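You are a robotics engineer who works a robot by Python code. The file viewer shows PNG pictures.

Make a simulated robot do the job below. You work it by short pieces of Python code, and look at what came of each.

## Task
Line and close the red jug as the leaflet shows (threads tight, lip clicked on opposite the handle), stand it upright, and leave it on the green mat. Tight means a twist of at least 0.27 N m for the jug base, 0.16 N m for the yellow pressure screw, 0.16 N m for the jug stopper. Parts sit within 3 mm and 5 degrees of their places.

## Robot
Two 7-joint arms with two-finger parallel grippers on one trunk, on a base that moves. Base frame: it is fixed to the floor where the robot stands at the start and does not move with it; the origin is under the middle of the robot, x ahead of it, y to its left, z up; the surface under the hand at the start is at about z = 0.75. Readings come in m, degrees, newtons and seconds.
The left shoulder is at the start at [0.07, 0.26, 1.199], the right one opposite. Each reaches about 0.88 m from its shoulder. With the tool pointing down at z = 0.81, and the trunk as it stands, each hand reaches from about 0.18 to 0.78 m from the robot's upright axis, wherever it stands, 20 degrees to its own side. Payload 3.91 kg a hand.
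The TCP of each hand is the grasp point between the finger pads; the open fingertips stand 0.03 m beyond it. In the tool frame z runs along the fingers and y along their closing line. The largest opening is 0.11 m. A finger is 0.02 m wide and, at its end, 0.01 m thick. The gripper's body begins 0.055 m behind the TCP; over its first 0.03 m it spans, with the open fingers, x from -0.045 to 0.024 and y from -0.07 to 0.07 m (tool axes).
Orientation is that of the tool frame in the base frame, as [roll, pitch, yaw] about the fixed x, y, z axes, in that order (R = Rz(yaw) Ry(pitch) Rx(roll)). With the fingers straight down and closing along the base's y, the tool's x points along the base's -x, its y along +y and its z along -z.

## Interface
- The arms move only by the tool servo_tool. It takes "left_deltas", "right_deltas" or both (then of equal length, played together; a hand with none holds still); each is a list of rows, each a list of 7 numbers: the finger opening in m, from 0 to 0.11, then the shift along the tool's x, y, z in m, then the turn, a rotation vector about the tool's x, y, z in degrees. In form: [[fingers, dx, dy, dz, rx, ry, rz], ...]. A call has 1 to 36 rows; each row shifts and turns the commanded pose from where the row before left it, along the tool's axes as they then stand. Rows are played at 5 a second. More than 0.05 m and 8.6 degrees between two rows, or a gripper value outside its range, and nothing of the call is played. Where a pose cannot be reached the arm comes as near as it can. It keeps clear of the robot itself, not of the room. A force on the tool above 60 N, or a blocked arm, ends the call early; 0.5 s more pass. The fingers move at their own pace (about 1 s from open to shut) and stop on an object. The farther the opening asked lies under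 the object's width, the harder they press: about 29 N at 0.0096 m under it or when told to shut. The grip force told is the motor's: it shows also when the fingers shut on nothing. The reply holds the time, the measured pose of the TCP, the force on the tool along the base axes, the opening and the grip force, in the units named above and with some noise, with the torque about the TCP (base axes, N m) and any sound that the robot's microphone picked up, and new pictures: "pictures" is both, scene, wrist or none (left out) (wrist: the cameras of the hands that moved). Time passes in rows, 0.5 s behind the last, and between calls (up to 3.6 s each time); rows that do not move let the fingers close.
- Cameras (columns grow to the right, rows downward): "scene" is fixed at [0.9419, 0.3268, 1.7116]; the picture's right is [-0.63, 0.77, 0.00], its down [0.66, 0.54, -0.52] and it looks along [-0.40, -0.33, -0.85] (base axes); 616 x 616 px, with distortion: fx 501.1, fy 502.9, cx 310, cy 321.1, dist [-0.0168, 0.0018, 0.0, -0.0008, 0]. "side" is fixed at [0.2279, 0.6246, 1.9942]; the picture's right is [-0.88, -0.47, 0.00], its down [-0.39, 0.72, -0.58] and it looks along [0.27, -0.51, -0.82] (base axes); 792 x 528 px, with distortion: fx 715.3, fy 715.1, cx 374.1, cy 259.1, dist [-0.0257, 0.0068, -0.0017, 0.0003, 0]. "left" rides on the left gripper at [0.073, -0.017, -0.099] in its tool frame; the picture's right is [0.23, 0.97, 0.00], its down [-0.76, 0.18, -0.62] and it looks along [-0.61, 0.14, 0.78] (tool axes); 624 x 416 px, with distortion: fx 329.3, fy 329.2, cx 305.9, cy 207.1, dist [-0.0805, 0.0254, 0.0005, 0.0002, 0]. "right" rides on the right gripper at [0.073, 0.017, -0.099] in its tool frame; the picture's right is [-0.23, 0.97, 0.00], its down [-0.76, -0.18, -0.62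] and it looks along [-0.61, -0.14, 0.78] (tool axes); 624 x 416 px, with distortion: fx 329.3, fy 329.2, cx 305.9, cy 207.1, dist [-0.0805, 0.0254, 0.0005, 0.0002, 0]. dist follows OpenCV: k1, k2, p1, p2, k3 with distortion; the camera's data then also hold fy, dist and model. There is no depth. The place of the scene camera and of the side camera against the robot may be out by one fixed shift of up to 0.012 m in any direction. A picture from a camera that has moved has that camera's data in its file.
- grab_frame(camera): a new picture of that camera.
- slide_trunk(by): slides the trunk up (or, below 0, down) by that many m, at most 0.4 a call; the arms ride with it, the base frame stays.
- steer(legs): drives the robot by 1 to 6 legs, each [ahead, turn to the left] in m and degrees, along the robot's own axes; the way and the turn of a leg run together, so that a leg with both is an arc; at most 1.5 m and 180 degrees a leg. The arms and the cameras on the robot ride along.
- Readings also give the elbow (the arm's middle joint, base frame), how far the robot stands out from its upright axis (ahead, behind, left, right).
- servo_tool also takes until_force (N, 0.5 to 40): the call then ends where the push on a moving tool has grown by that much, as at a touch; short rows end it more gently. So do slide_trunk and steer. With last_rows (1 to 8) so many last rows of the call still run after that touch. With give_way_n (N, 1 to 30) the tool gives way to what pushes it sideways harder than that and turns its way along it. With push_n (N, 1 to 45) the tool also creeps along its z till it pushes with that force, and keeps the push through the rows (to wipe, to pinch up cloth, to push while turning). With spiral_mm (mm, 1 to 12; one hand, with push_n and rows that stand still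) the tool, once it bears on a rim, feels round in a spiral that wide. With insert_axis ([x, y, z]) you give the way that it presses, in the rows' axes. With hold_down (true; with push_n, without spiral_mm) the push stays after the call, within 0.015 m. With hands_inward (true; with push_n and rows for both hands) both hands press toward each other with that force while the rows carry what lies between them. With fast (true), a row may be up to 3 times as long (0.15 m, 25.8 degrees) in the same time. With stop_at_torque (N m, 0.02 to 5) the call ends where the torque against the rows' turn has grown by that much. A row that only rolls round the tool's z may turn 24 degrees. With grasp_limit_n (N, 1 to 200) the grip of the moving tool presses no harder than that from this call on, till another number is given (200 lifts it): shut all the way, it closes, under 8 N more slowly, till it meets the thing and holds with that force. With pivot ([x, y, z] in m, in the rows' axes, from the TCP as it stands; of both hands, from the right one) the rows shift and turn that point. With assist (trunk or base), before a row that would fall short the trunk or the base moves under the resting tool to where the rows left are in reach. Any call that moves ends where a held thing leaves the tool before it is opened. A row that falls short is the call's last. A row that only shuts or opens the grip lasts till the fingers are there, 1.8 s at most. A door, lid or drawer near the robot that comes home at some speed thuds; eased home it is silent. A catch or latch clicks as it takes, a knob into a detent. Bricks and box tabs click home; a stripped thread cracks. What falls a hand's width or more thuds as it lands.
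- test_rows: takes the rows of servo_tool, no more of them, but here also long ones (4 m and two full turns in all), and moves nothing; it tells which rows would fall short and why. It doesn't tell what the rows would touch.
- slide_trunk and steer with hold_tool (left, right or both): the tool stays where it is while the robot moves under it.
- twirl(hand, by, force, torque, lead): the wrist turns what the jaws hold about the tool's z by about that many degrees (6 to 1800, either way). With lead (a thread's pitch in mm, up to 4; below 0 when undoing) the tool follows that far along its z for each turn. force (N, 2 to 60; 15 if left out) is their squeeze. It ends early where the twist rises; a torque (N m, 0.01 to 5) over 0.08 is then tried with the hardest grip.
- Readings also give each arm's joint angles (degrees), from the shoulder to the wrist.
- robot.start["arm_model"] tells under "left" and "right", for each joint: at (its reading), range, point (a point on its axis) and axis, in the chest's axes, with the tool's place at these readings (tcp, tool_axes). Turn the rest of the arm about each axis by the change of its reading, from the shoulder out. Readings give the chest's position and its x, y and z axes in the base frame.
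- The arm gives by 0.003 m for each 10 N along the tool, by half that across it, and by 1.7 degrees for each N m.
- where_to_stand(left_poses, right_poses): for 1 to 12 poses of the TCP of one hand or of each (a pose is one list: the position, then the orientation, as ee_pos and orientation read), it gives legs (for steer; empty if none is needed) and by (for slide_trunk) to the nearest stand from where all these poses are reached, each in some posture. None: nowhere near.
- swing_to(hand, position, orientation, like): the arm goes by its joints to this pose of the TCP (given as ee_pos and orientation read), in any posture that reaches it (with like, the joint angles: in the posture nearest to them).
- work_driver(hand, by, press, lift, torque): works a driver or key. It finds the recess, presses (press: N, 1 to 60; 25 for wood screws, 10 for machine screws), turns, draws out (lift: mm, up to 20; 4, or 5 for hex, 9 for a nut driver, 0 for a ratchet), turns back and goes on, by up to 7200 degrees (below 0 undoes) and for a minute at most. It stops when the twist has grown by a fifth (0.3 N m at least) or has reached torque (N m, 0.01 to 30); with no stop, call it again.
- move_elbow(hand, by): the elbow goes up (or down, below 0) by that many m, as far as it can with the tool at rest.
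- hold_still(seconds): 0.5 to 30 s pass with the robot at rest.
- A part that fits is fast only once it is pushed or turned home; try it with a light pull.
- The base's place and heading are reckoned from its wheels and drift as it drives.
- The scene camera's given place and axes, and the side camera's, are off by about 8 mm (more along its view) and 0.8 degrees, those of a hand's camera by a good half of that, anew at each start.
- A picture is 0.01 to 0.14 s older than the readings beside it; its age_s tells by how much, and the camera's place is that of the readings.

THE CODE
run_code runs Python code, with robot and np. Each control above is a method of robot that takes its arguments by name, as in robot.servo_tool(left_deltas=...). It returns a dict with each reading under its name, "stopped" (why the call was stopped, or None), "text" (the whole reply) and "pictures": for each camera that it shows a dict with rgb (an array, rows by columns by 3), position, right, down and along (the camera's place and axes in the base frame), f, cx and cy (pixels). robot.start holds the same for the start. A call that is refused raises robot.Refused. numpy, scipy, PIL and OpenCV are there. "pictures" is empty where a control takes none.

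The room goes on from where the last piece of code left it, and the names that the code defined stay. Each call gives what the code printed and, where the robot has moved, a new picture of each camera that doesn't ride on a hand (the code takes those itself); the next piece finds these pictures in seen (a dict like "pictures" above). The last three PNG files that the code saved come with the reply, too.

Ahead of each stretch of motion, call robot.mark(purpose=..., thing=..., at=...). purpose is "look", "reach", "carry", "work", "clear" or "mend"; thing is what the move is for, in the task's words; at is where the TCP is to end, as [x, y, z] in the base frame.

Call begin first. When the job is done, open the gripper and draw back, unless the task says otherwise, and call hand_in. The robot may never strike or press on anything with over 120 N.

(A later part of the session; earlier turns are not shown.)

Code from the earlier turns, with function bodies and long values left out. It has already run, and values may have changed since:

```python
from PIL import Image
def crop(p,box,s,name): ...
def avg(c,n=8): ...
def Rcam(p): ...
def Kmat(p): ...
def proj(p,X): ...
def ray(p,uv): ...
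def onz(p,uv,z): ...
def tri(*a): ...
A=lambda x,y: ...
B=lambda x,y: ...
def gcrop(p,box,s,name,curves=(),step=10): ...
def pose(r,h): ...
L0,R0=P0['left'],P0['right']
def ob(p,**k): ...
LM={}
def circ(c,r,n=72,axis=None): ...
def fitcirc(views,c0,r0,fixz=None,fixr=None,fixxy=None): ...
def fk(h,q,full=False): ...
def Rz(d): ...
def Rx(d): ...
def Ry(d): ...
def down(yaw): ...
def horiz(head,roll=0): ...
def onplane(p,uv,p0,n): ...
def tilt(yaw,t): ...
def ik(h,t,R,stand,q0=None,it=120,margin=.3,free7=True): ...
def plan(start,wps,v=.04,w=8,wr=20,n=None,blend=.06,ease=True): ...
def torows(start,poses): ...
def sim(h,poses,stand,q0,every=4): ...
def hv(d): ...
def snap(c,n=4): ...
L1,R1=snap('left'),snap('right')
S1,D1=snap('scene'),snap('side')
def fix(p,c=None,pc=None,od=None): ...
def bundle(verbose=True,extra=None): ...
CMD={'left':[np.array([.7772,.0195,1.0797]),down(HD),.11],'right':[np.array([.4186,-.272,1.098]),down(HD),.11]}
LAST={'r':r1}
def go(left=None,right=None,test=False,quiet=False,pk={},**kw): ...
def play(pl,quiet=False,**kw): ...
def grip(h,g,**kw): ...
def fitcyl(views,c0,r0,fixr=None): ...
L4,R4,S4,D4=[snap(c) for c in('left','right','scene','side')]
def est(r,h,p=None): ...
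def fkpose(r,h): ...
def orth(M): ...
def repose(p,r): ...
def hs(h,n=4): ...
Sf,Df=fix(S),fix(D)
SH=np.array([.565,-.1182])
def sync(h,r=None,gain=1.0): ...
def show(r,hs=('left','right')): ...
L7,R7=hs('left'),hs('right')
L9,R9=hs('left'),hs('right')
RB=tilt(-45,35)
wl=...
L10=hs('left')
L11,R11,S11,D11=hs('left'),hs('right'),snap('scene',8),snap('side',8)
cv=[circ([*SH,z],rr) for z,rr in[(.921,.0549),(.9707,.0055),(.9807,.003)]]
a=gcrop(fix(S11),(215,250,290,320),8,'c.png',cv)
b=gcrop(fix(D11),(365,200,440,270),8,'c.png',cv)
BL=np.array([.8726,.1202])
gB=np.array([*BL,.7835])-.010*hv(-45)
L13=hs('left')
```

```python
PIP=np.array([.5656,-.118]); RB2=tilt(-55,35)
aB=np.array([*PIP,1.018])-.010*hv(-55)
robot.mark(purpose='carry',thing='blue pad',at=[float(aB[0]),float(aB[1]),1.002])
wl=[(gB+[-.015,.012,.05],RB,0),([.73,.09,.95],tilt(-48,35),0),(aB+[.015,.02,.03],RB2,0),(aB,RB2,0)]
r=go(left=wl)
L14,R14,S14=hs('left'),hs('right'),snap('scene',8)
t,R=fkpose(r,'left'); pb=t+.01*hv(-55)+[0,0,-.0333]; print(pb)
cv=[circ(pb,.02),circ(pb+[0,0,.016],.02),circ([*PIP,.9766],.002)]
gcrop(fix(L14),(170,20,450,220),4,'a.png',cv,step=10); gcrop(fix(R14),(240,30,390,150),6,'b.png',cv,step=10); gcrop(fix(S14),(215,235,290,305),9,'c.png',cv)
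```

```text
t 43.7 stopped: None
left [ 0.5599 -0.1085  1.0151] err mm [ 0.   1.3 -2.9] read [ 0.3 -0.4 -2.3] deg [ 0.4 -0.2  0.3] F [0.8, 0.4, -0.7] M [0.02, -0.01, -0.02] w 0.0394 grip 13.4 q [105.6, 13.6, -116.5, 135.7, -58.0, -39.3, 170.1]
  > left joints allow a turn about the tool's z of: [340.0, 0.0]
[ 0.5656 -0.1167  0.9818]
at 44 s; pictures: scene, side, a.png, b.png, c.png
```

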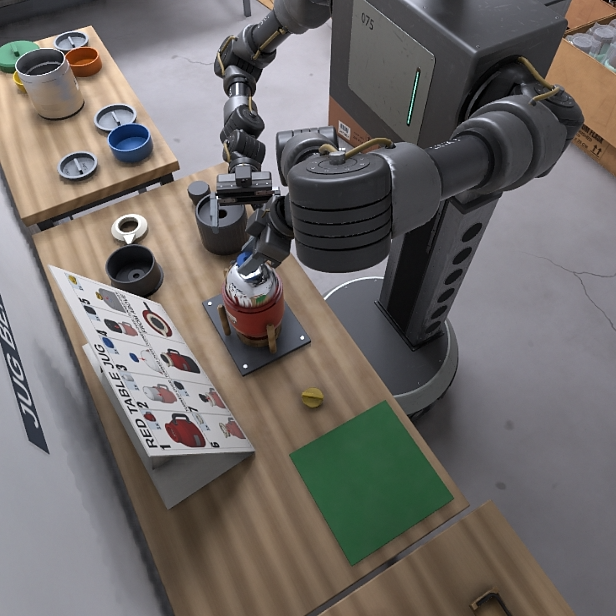

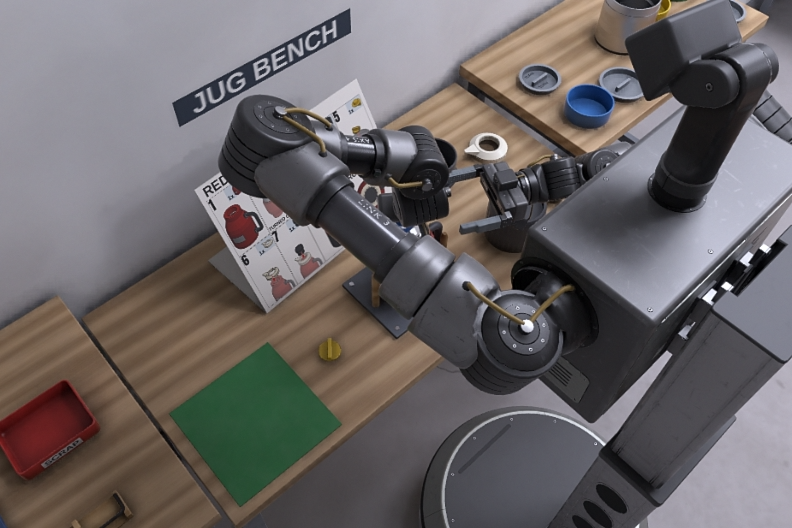

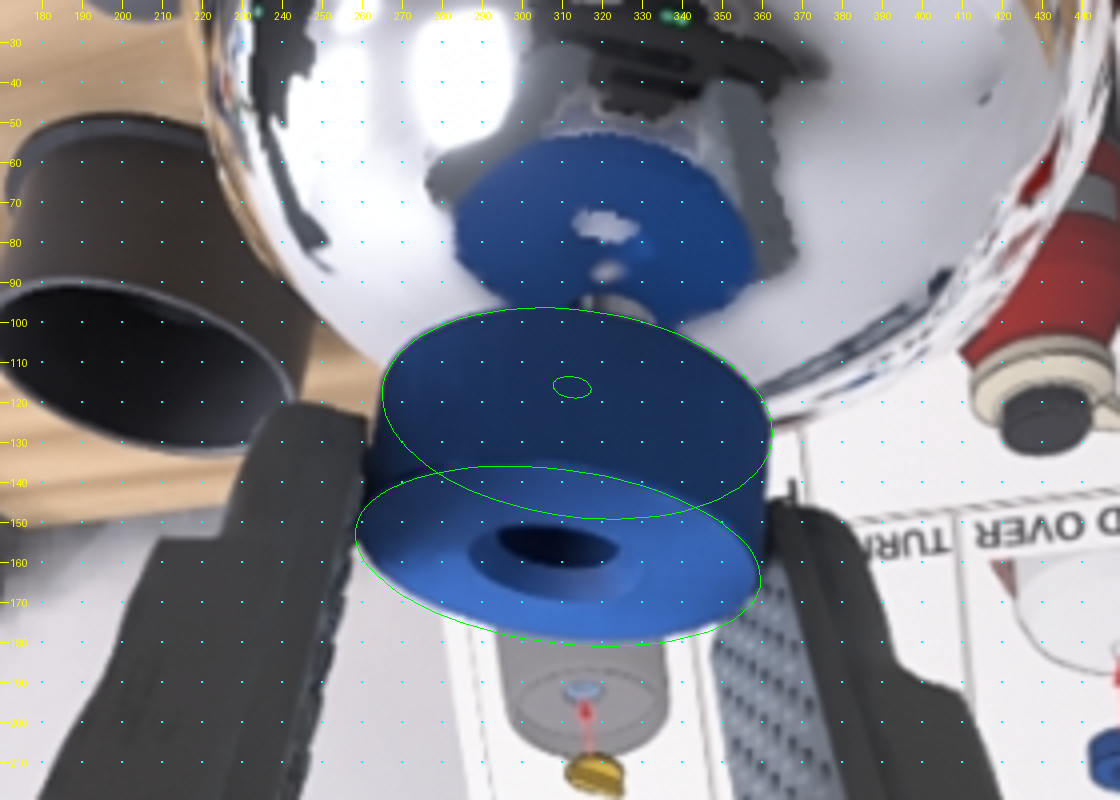

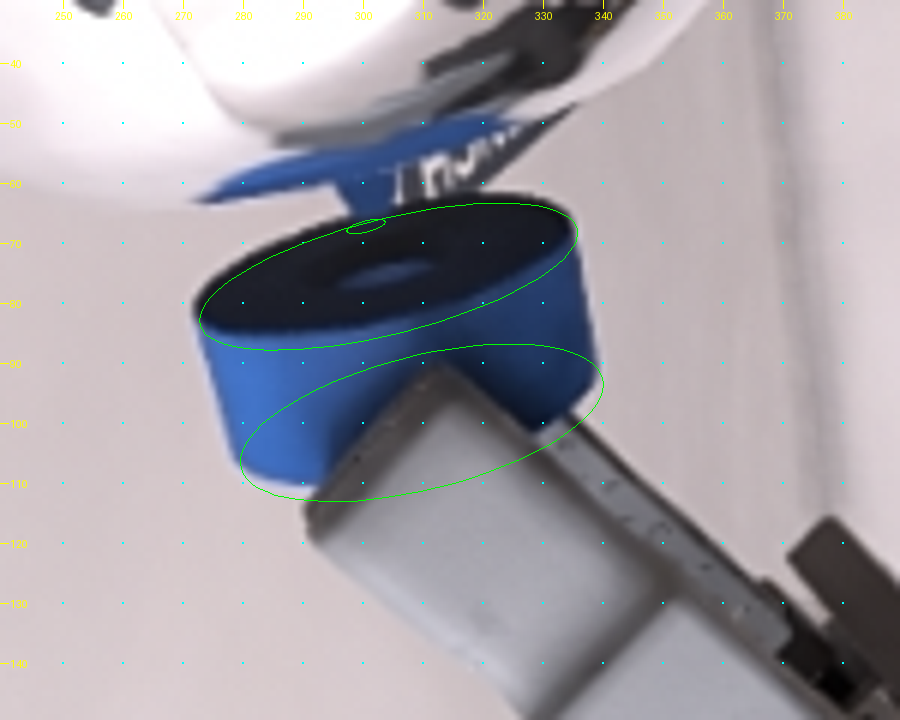

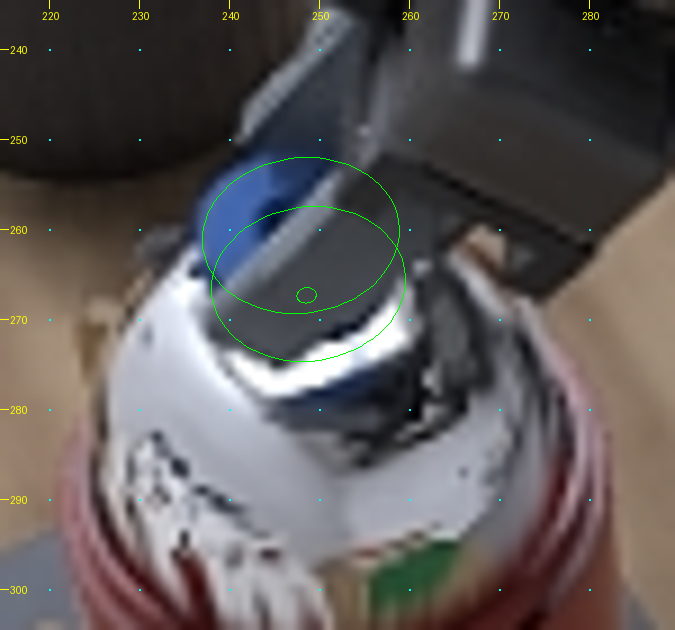

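```python
a=crop(R7,(55,5,125,105),8,'a.png'); b=crop(L4,(470,100,580,200),8,'a.png')
Image.fromarray(np.hstack([np.array(a)[::-1,::-1],np.array(b)])).save('a.png')
print('pip base',onplane(fix(L14),[(323,98)],[*PIP,0],hv(-55)))
print('hole',onplane(fix(R14),[(303.6,75)],pb,hv(45)),'pip',onplane(fix(R14),[(301.3,66)],pb,hv(45)))
x,e=fitcyl([(fix(L14),[(221,35),(452,25)])],SH,.049,fixr=.0492); print(x)
gcrop(fix(L14),(190,0,480,130),4,'b.png',[circ([*PIP,.9675],.004),circ([*PIP,.944],.0492)],step=10)
```

```text
pip base [ 0.5684 -0.116   0.9665]
hole [ 0.5658 -0.1168  0.9819] pip [ 0.5659 -0.1169  0.9762]
[ 0.57   -0.1134  0.049 ]
at 44 s; pictures: a.png, b.png
```

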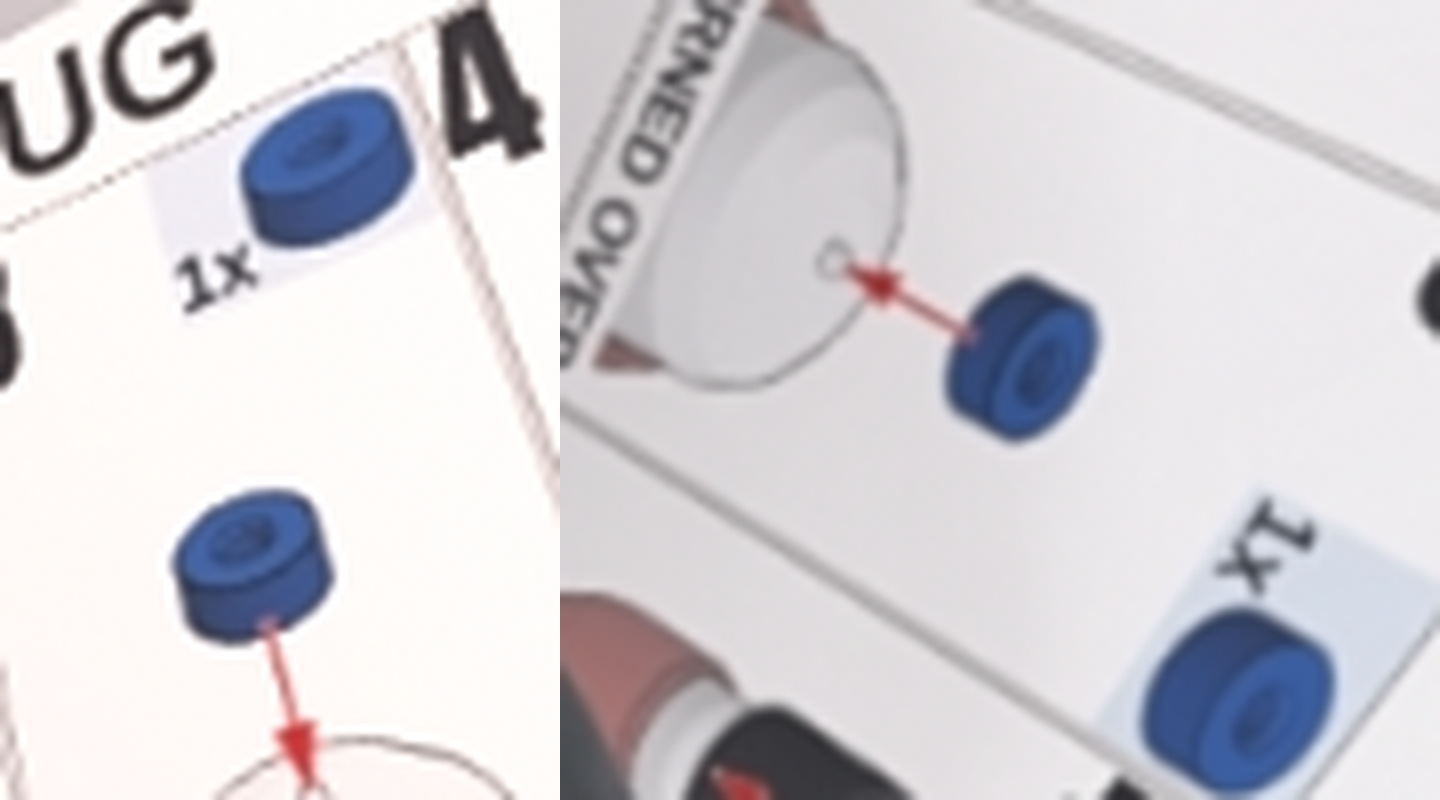

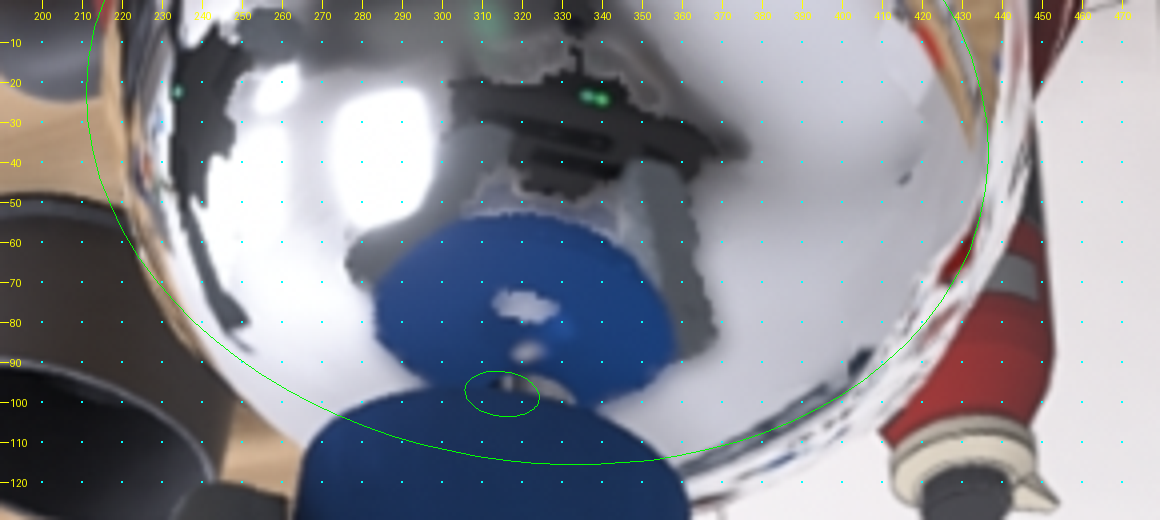

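```python
sync('left'); t0=CMD['left'][0].copy(); R_=CMD['left'][1]
t1=t0+.003*hv(42)
robot.mark(purpose='work',thing='blue pad',at=[*map(float,t1-[0,0,.016])])
pl=[(t0+.002*hv(42)-[0,0,.001],R_,0),(t1-[0,0,.0025],R_,0)]+[(t1-[0,0,z],R_,0) for z in np.arange(.0045,.0206,.002)]
r=play({'left':pl},until_force=8)
L15,R15,S15=hs('left'),hs('right'),snap('scene',8)
t,R=fkpose(r,'left'); pb=t+.01*hv(-55)+[0,0,-.0333]; print(pb)
cv=[circ(pb,.02),circ(pb+[0,0,.016],.02)]
gcrop(fix(L15),(170,20,450,220),4,'a.png',cv,step=10); gcrop(fix(R15),(240,20,390,130),6,'b.png',cv,step=10)
```

```text
t 46.3 stopped: stopped in row 11 (left hand): the force on the tool changed by as much as was asked; the commanded pose now lies on the row's line, as far along as the tool got
left [ 0.5628 -0.1067  1.0029] err mm [0.6 0.1 8.1] read [ 0.9 -0.6  9.9] deg [-0.1 -0.  -0.1] F [1.3, 1.0, -0.5] M [0.01, 0.03, -0.04] w 0.0394 grip 13.3 q [103.2, 14.7, -116.8, 134.7, -57.3, -40.9, 167.2]
  > left joints allow a turn about the tool's z of: [340.0, 0.0]
  > stopped in row 11 (left hand): the force on the tool changed by as much as was asked; the commanded pose now lies on the row's line, as far along as the tool got
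[ 0.5685 -0.1149  0.9696]
at 46 s; pictures: scene, side, a.png, b.png
```

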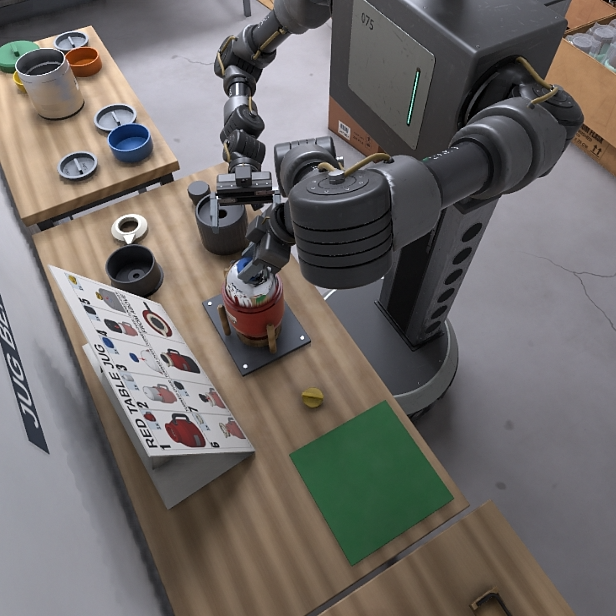

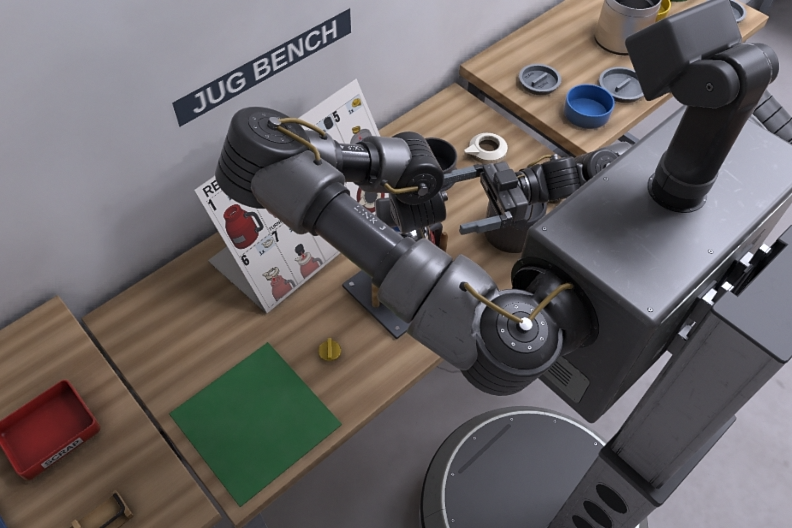

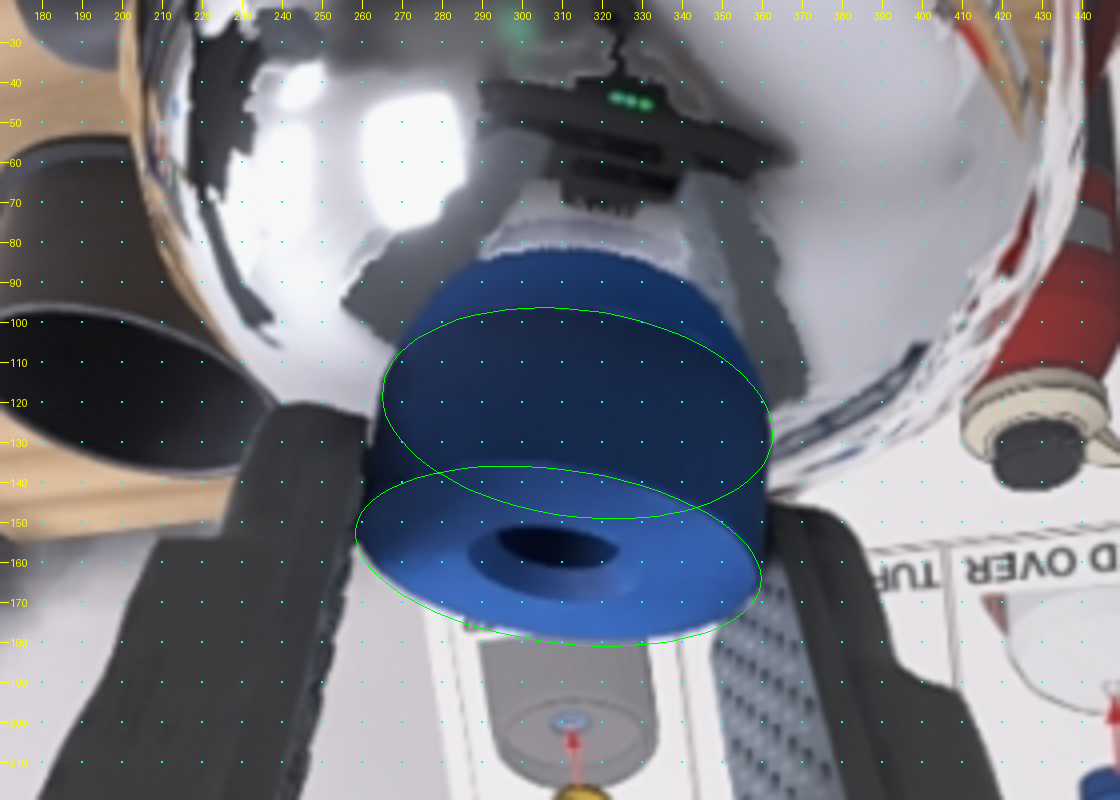

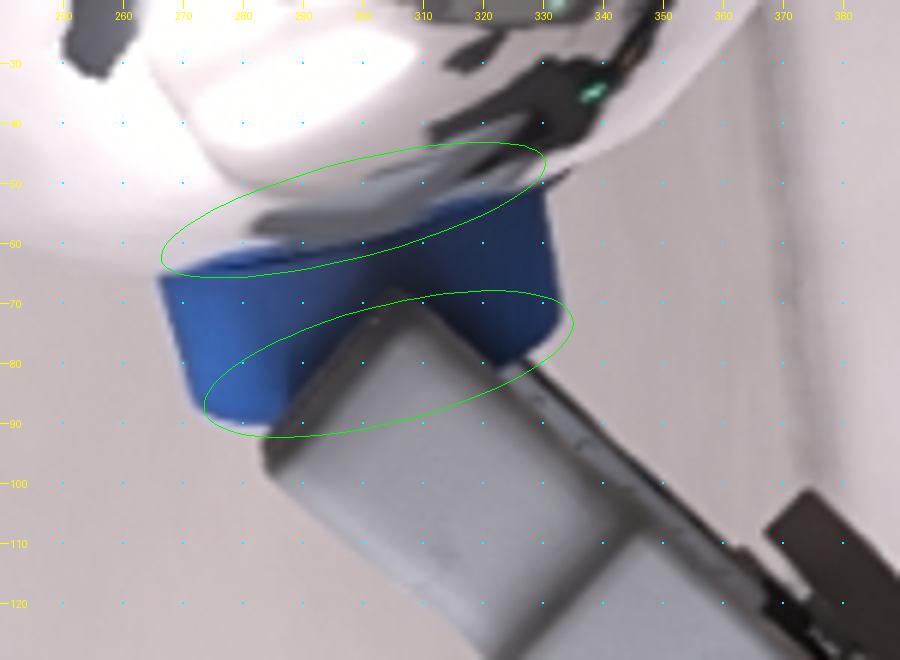

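```python
R_=CMD['left'][1]; ax=(R_.T@[0,0,-1.]).tolist()
r=robot.servo_tool(left_deltas=[[0,0,0,0,0,0,0]]*6,push_n=12,insert_axis=ax); LAST['r']=r; show(r,('left',))
L16,R16=hs('left'),hs('right')
t,R=fkpose(r,'left'); pb=t+.01*hv(-55)+[0,0,-.0333]; print(pb)
cv=[circ(pb,.02),circ(pb+[0,0,.016],.02)]
gcrop(fix(L16),(170,20,450,220),4,'a.png',cv,step=10); gcrop(fix(R16),(240,20,390,130),6,'b.png',cv,step=10)
```

```text
t 47.7 stopped: None
left [ 0.5623 -0.1076  1.0033] err mm [-0.6 -0.7  0.1] read [-0.1 -0.3  1.2] deg [-0.5 -0.3  0.2] F [0.6, 1.4, 9.5] M [-0.11, -0.01, 0.0] w 0.0394 grip 13.5 q [102.9, 14.9, -116.8, 134.7, -57.2, -41.7, 167.0]
  > left_mean force: [0.57, 0.5, 9.8]
  > right_mean force: [-0.08, -0.13, 0.08]
  > left joints allow a turn about the tool's z of: [340.0, 0.0]
[ 0.568  -0.1158  0.97  ]
at 48 s; pictures: scene, side, a.png, b.png
```

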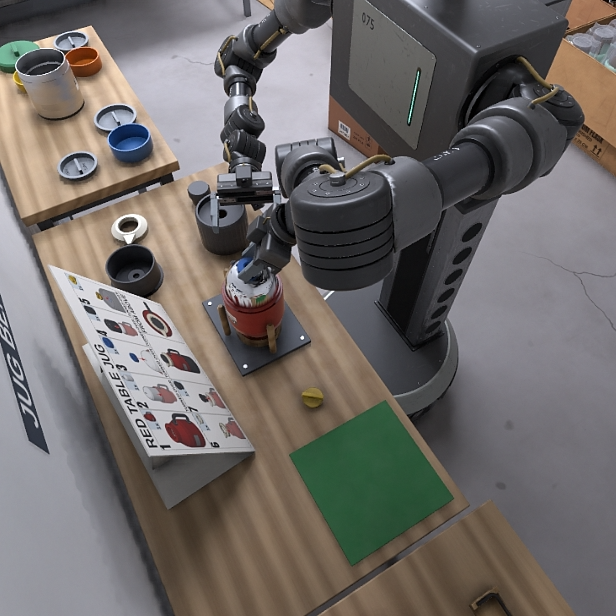

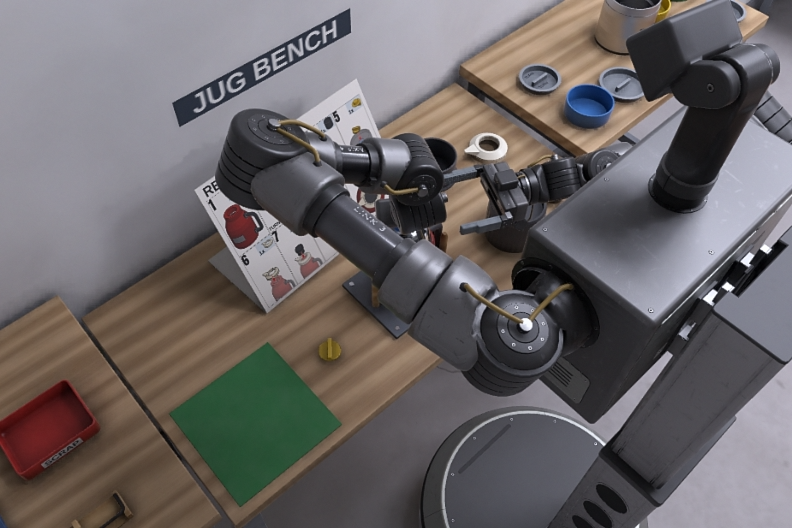

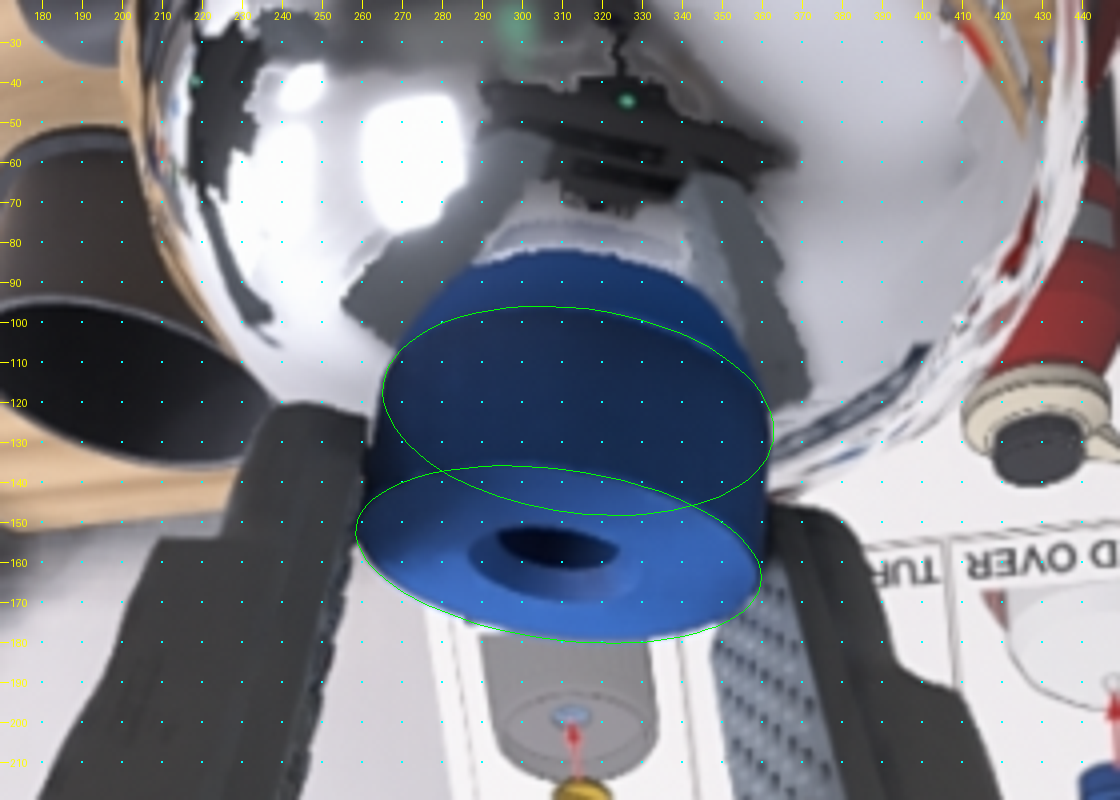

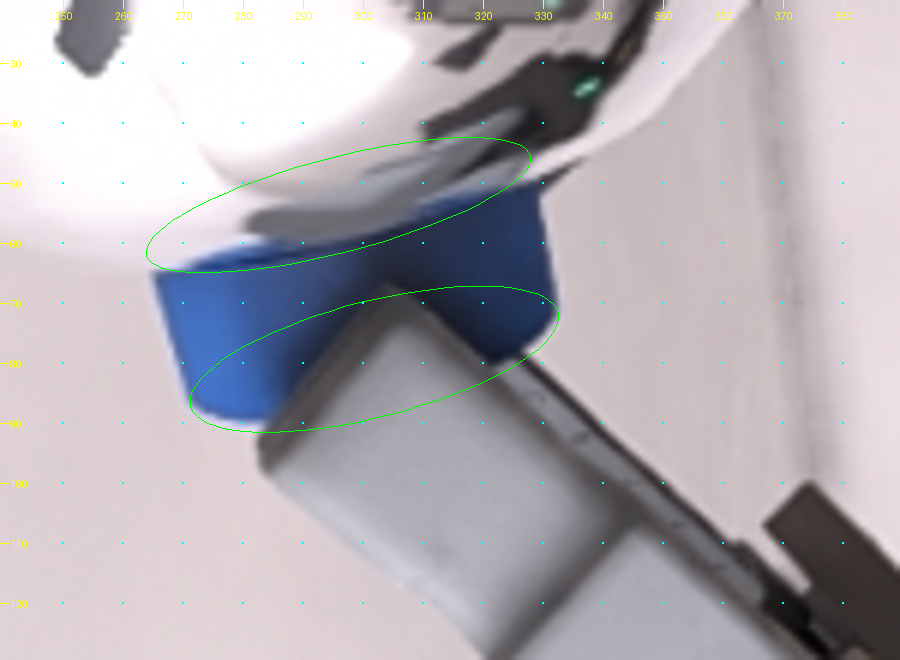

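```python
sync('left'); CMD['left'][0]=CMD['left'][0]-[0,0,.0025]
t0=CMD['left'][0].copy(); R_=CMD['left'][1]
robot.mark(purpose='clear',thing='blue pad',at=[.59,-.02,1.05])
r=play({'left':[(t0+[0,0,.002],R_,0),(t0+[0,0,.002],R_,.06)]})
w=onz(fix(D1),[(329.3,337.5),(329.5,357)],.7717); w2=onz(fix(L0),[(95.5,32),(133.5,16.5)],.7717); w3=onz(Sf,[(302,393.7),(322,396.5)],.7717)
for a in (w,w2,w3): print(a.mean(0),np.degrees(np.arctan2(*(a[0]-a[1])[[1,0]])),np.linalg.norm(a[0]-a[1]))
BA=LM['bhole'][:2].copy()
wl=[(t0+[-.008,.012,.045],R_,.06),([.6,.0,1.05],down(-95),.06)]
wr=[([.45,-.28,1.0],horiz(45)@Ry(-45)@Rz(102),.085),([*BA,.93],down(-160),.066)]
pl=go(left=wl,right=wr,test=True)
ST=(.1256,-.0217,-19.65,1.269)
q=sim('right',pl['right'],ST,r['right_joint angles'])
q=sim('right',plan(pl['right'][-1],[([*BA,.865],down(-160),0),([*BA,1.0],down(-130),0),([*SH,1.12],down(-25),0),([*SH,1.03],down(-25),0)]),ST,q)
```

```text
t 48.4 stopped: None
left [ 0.5622 -0.1072  1.0011] err mm [-0.2  0.3 -1.9] read [ 1.6 -0.7 -1.9] deg [ 0.4  0.3 -0.1] F [-0.4, -0.1, 0.5] M [0.01, 0.02, -0.02] w 0.0601 grip 0.0 q [102.6, 14.8, -116.8, 134.5, -57.2, -41.4, 166.8]
  > left joints allow a turn about the tool's z of: [340.0, 0.0]
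[0.6181 0.0811 0.7717] -59.051895398690995 0.04263831542611512
[0.6189 0.0817 0.7717] -60.48430992934775 0.04211242471194798
[0.6182 0.0822 0.7717] -58.652321112904225 0.04132780993737994
24 rows every row is in reach
0 [ 0.482 -0.202  0.99 ] 0.0 [ 22.  45. -66. 126.   2.  -5.  36.] elbow [ 0.13 -0.56  1.01] j5 [ 0.3  -0.4   0.99]
4 [ 0.471 -0.229  0.994] 0.0 [ 36.  52. -68. 130. -15. -10.  27.] elbow [ 0.16 -0.61  1.07] j5 [ 0.32 -0.44  1.06]
8 [ 0.459 -0.258  0.997] 0.0 [ 51.  54. -70. 136. -35. -19.  19.] elbow [ 0.19 -0.63  1.12] j5 [ 0.34 -0.45  1.13]
12 [ 0.447 -0.288  0.993] 0.0 [ 64.  52. -74. 139. -56. -22.  12.] elbow [ 0.23 -0.63  1.16] j5 [ 0.36 -0.44  1.19]
16 [ 0.436 -0.32   0.968] 0.0 [ 71.  48. -79. 133. -70. -10. -10.] elbow [ 0.27 -0.62  1.19] j5 [ 0.4  -0.43  1.21]
20 [ 0.425 -0.352  0.943] 0.0 [ 77.  40. -86. 129. -84.  -9. -30.] elbow [ 0.31 -0.6   1.2 ] j5 [ 0.43 -0.4   1.21]
23 [ 0.42  -0.368  0.93 ] 0.0 [ 83.  36. -98. 128. -84. -12. -38.] elbow [ 0.34 -0.58  1.23] j5 [ 0.43 -0.37  1.2 ]
0 [ 0.42  -0.368  0.922] 0.0 [ 82.  36. -99. 127. -83. -13. -39.] elbow [ 0.34 -0.58  1.22] j5 [ 0.44 -0.37  1.19]
4 [ 0.42  -0.367  0.948] 0.0 [ 86.  36. -98. 130. -84.  -9. -55.] elbow [ 0.34 -0.58  1.24] j5 [ 0.43 -0.37  1.21]
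8 [ 0.448 -0.32   1.023] 0.0 [ 98.  27. -96. 130. -84.   4. -77.] elbow [ 0.38 -0.54  1.31] j5 [ 0.44 -0.32  1.29]
12 [ 0.491 -0.245  1.059] 0.0 [ 102.   14.  -93.  120.  -84.   10. -106.] elbow [ 0.43 -0.47  1.35] j5 [ 0.48 -0.24  1.33]
16 [ 0.535 -0.169  1.095] 0.0 [ 107.    1.  -93.  105.  -83.   16. -140.] elbow [ 0.45 -0.39  1.38] j5 [ 0.51 -0.17  1.36]
20 [ 0.564 -0.119  1.067] 0.0 [ 106.   -8.  -98.   93.  -79.   15. -164.] elbow [ 0.47 -0.33  1.37] j5 [ 0.54 -0.12  1.33]
22 [ 0.565 -0.118  1.03 ] 0.0 [ 102.   -8. -101.   92.  -77.   11. -164.] elbow [ 0.47 -0.33  1.34] j5 [ 0.55 -0.12  1.3 ]
at 48 s; pictures: scene, side
```

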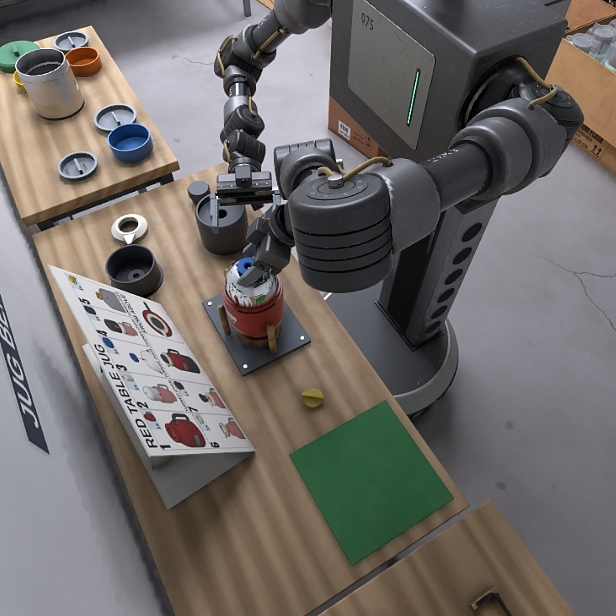

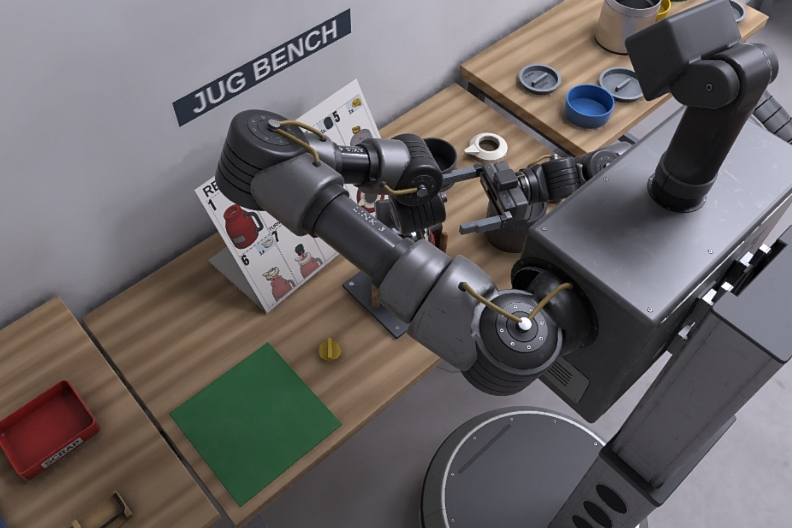

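```python
sync('left'); sync('right'); YE=np.array([.6184,.0817])
robot.mark(purpose='reach',thing='jug base',at=[float(BA[0]),float(BA[1]),.865])
wl=[(t0+[-.008,.012,.045],R_,.06),([*YE,1.06],down(-90),.04)]
wr=[([.45,-.28,1.0],horiz(45)@Ry(-45)@Rz(102),.085),([*BA,.91],down(-160),.066)]
r=go(left=wl,right=wr)
L17,R17,S17,D17=hs('left'),hs('right'),snap('scene',8),snap('side',8)
cv=[circ([*BA,z],rr) for z,rr in [(.849,.0522),(.849,.056),(.834,.0135)]]
gcrop(fix(R17),(100,0,520,300),3,'a.png',cv,step=20)
cv=[circ([*SH,z],rr) for z,rr in [(.921,.0549),(.984,.02)]]
gcrop(fix(L17),(100,100,420,320),3.5,'b.png',cv,step=20)
```

```text
t 54.2 stopped: None
left [0.6197 0.0806 1.0602] err mm [ 1.3 -1.1  0.2] read [ 0.5 -1.1 -0.2] deg [-0.1 -0.   0. ] F [0.0, 0.2, 1.0] M [0.0, 0.0, -0.01] w 0.0389 grip 0.0 q [118.5, 38.2, -119.4, 127.7, -67.9, 10.9, 105.6]
right [ 0.4204 -0.3682  0.9092] err mm [ 0.7 -0.4 -0.8] read [0.3 0.  0.3] deg [-0.2 -0.  -0.1] F [-0.3, -0.1, -0.1] M [-0.01, 0.04, 0.0] w 0.0672 grip 0.2 q [90.1, 33.5, -113.7, 126.2, -70.7, -13.7, -39.2]
  > left joints allow a turn about the tool's z of: [270.0, -60.0]
  > right joints allow a turn about the tool's z of: [210.0, -130.0]
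at 54 s; pictures: scene, side, a.png, b.png
```

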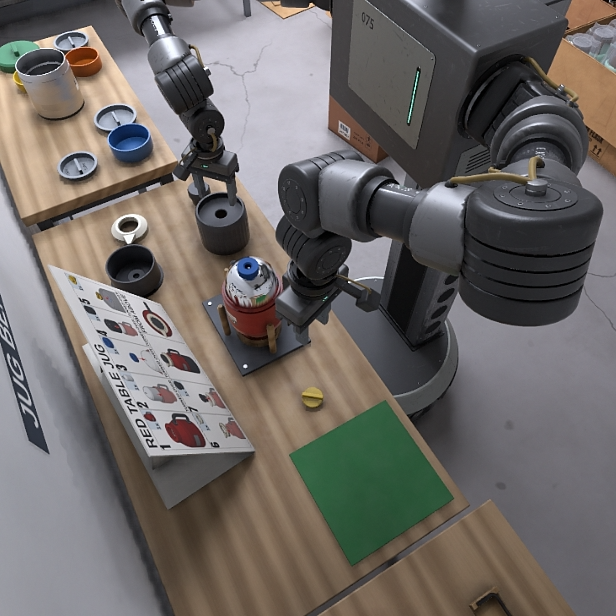

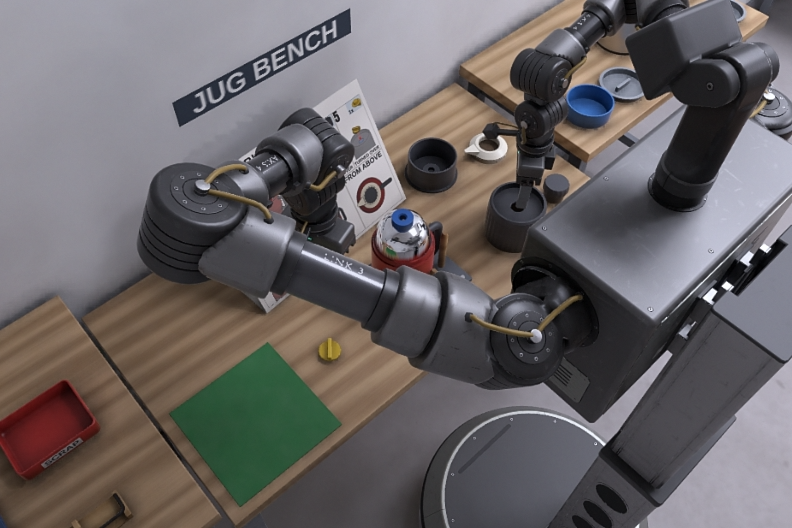

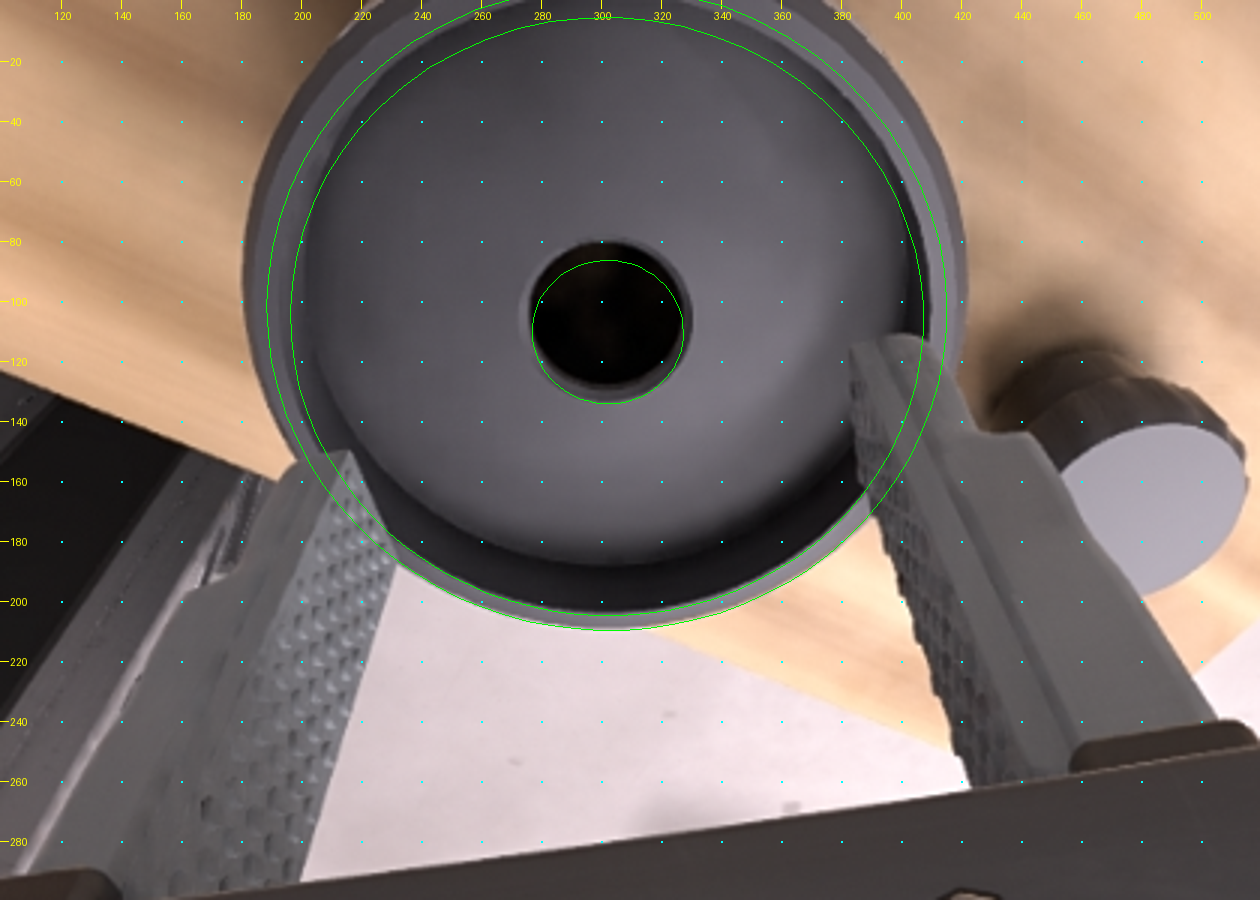

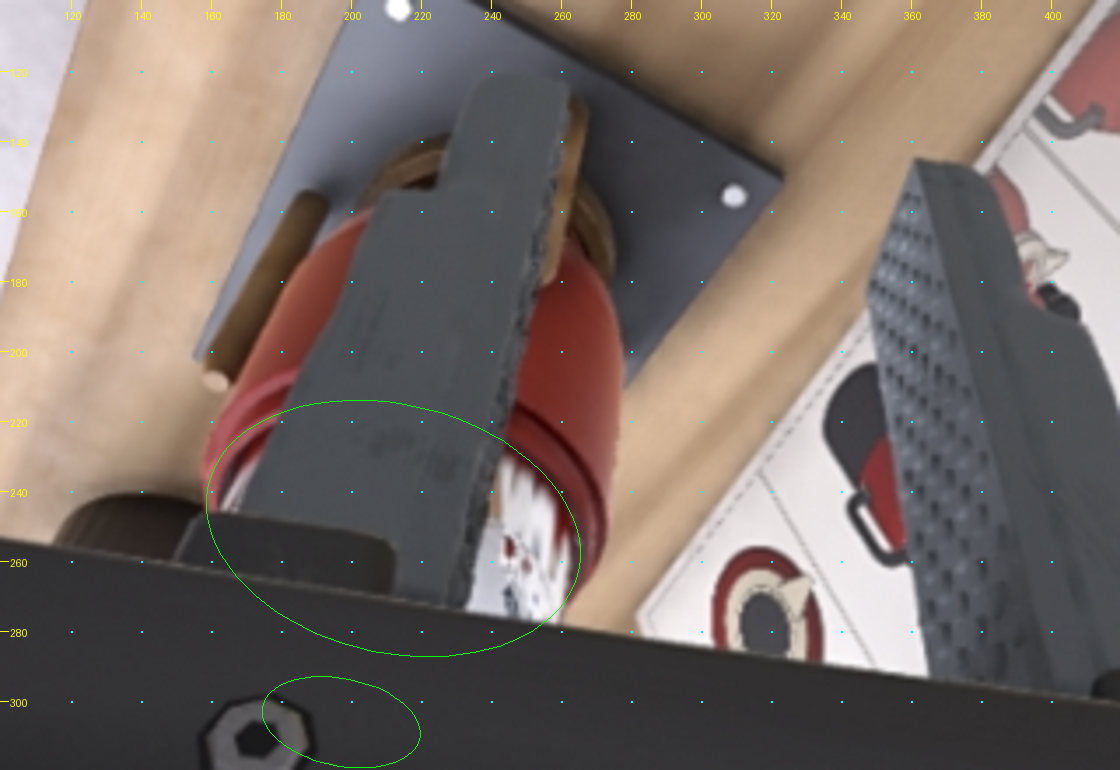

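```python
p=fix(R17)
a=fitcirc([(p,[(194,100),(409.5,105),(303,203.5),(240,186),(370,180),(222,33),(385,35),(260,4),(345,3)])],[*BA,.849],.052,fixr=.0525); print(a)
b=fitcirc([(p,[(272.5,105),(331,105),(302,78),(302,133.5)])],[*BA,.834],.014,fixz=a[0][2]-.015); print(b)
print(fitcirc([(p,[(303,188),(250,174),(355,174),(201,100),(402.5,100)])],[*BA,.834],.052,fixr=.0525))
print(R17['R'].T@(a[0][:3]-R17['t']))
t,R=R17['t'],R17['R']
box=lambda t,R,w:[t+np.array([[x,s*(w/2+y),z] for x,y,z in [(.01,0,0),(.01,0,.029),(-.01,0,.029),(-.01,0,0),(-.01,.011,0),(-.01,.011,.029),(.01,.011,.029),(.01,.011,0)]])@R.T for s in(1,-1)]
cv=box(t,R,.067)+[circ([*BA,.849],.0522)]
gcrop(fix(S17),(175,140,265,240),9,'a.png',cv); gcrop(fix(D17),(480,140,570,240),9,'b.png',cv); gcrop(p,(100,0,520,300),3,'c.png',cv+[circ(a[0][:3],a[0][3])],step=20)
```

```text
(array([ 0.4227, -0.3675,  0.851 ,  0.0525]), 1.082032580677353)
(array([ 0.4228, -0.3673,  0.836 ,  0.0153]), 0.11858372288397101)
(array([ 0.4234, -0.3672,  0.8367,  0.0525]), 0.10933865451652819)
[ 0.0024 -0.      0.0582]
at 54 s; pictures: a.png, b.png, c.png
```

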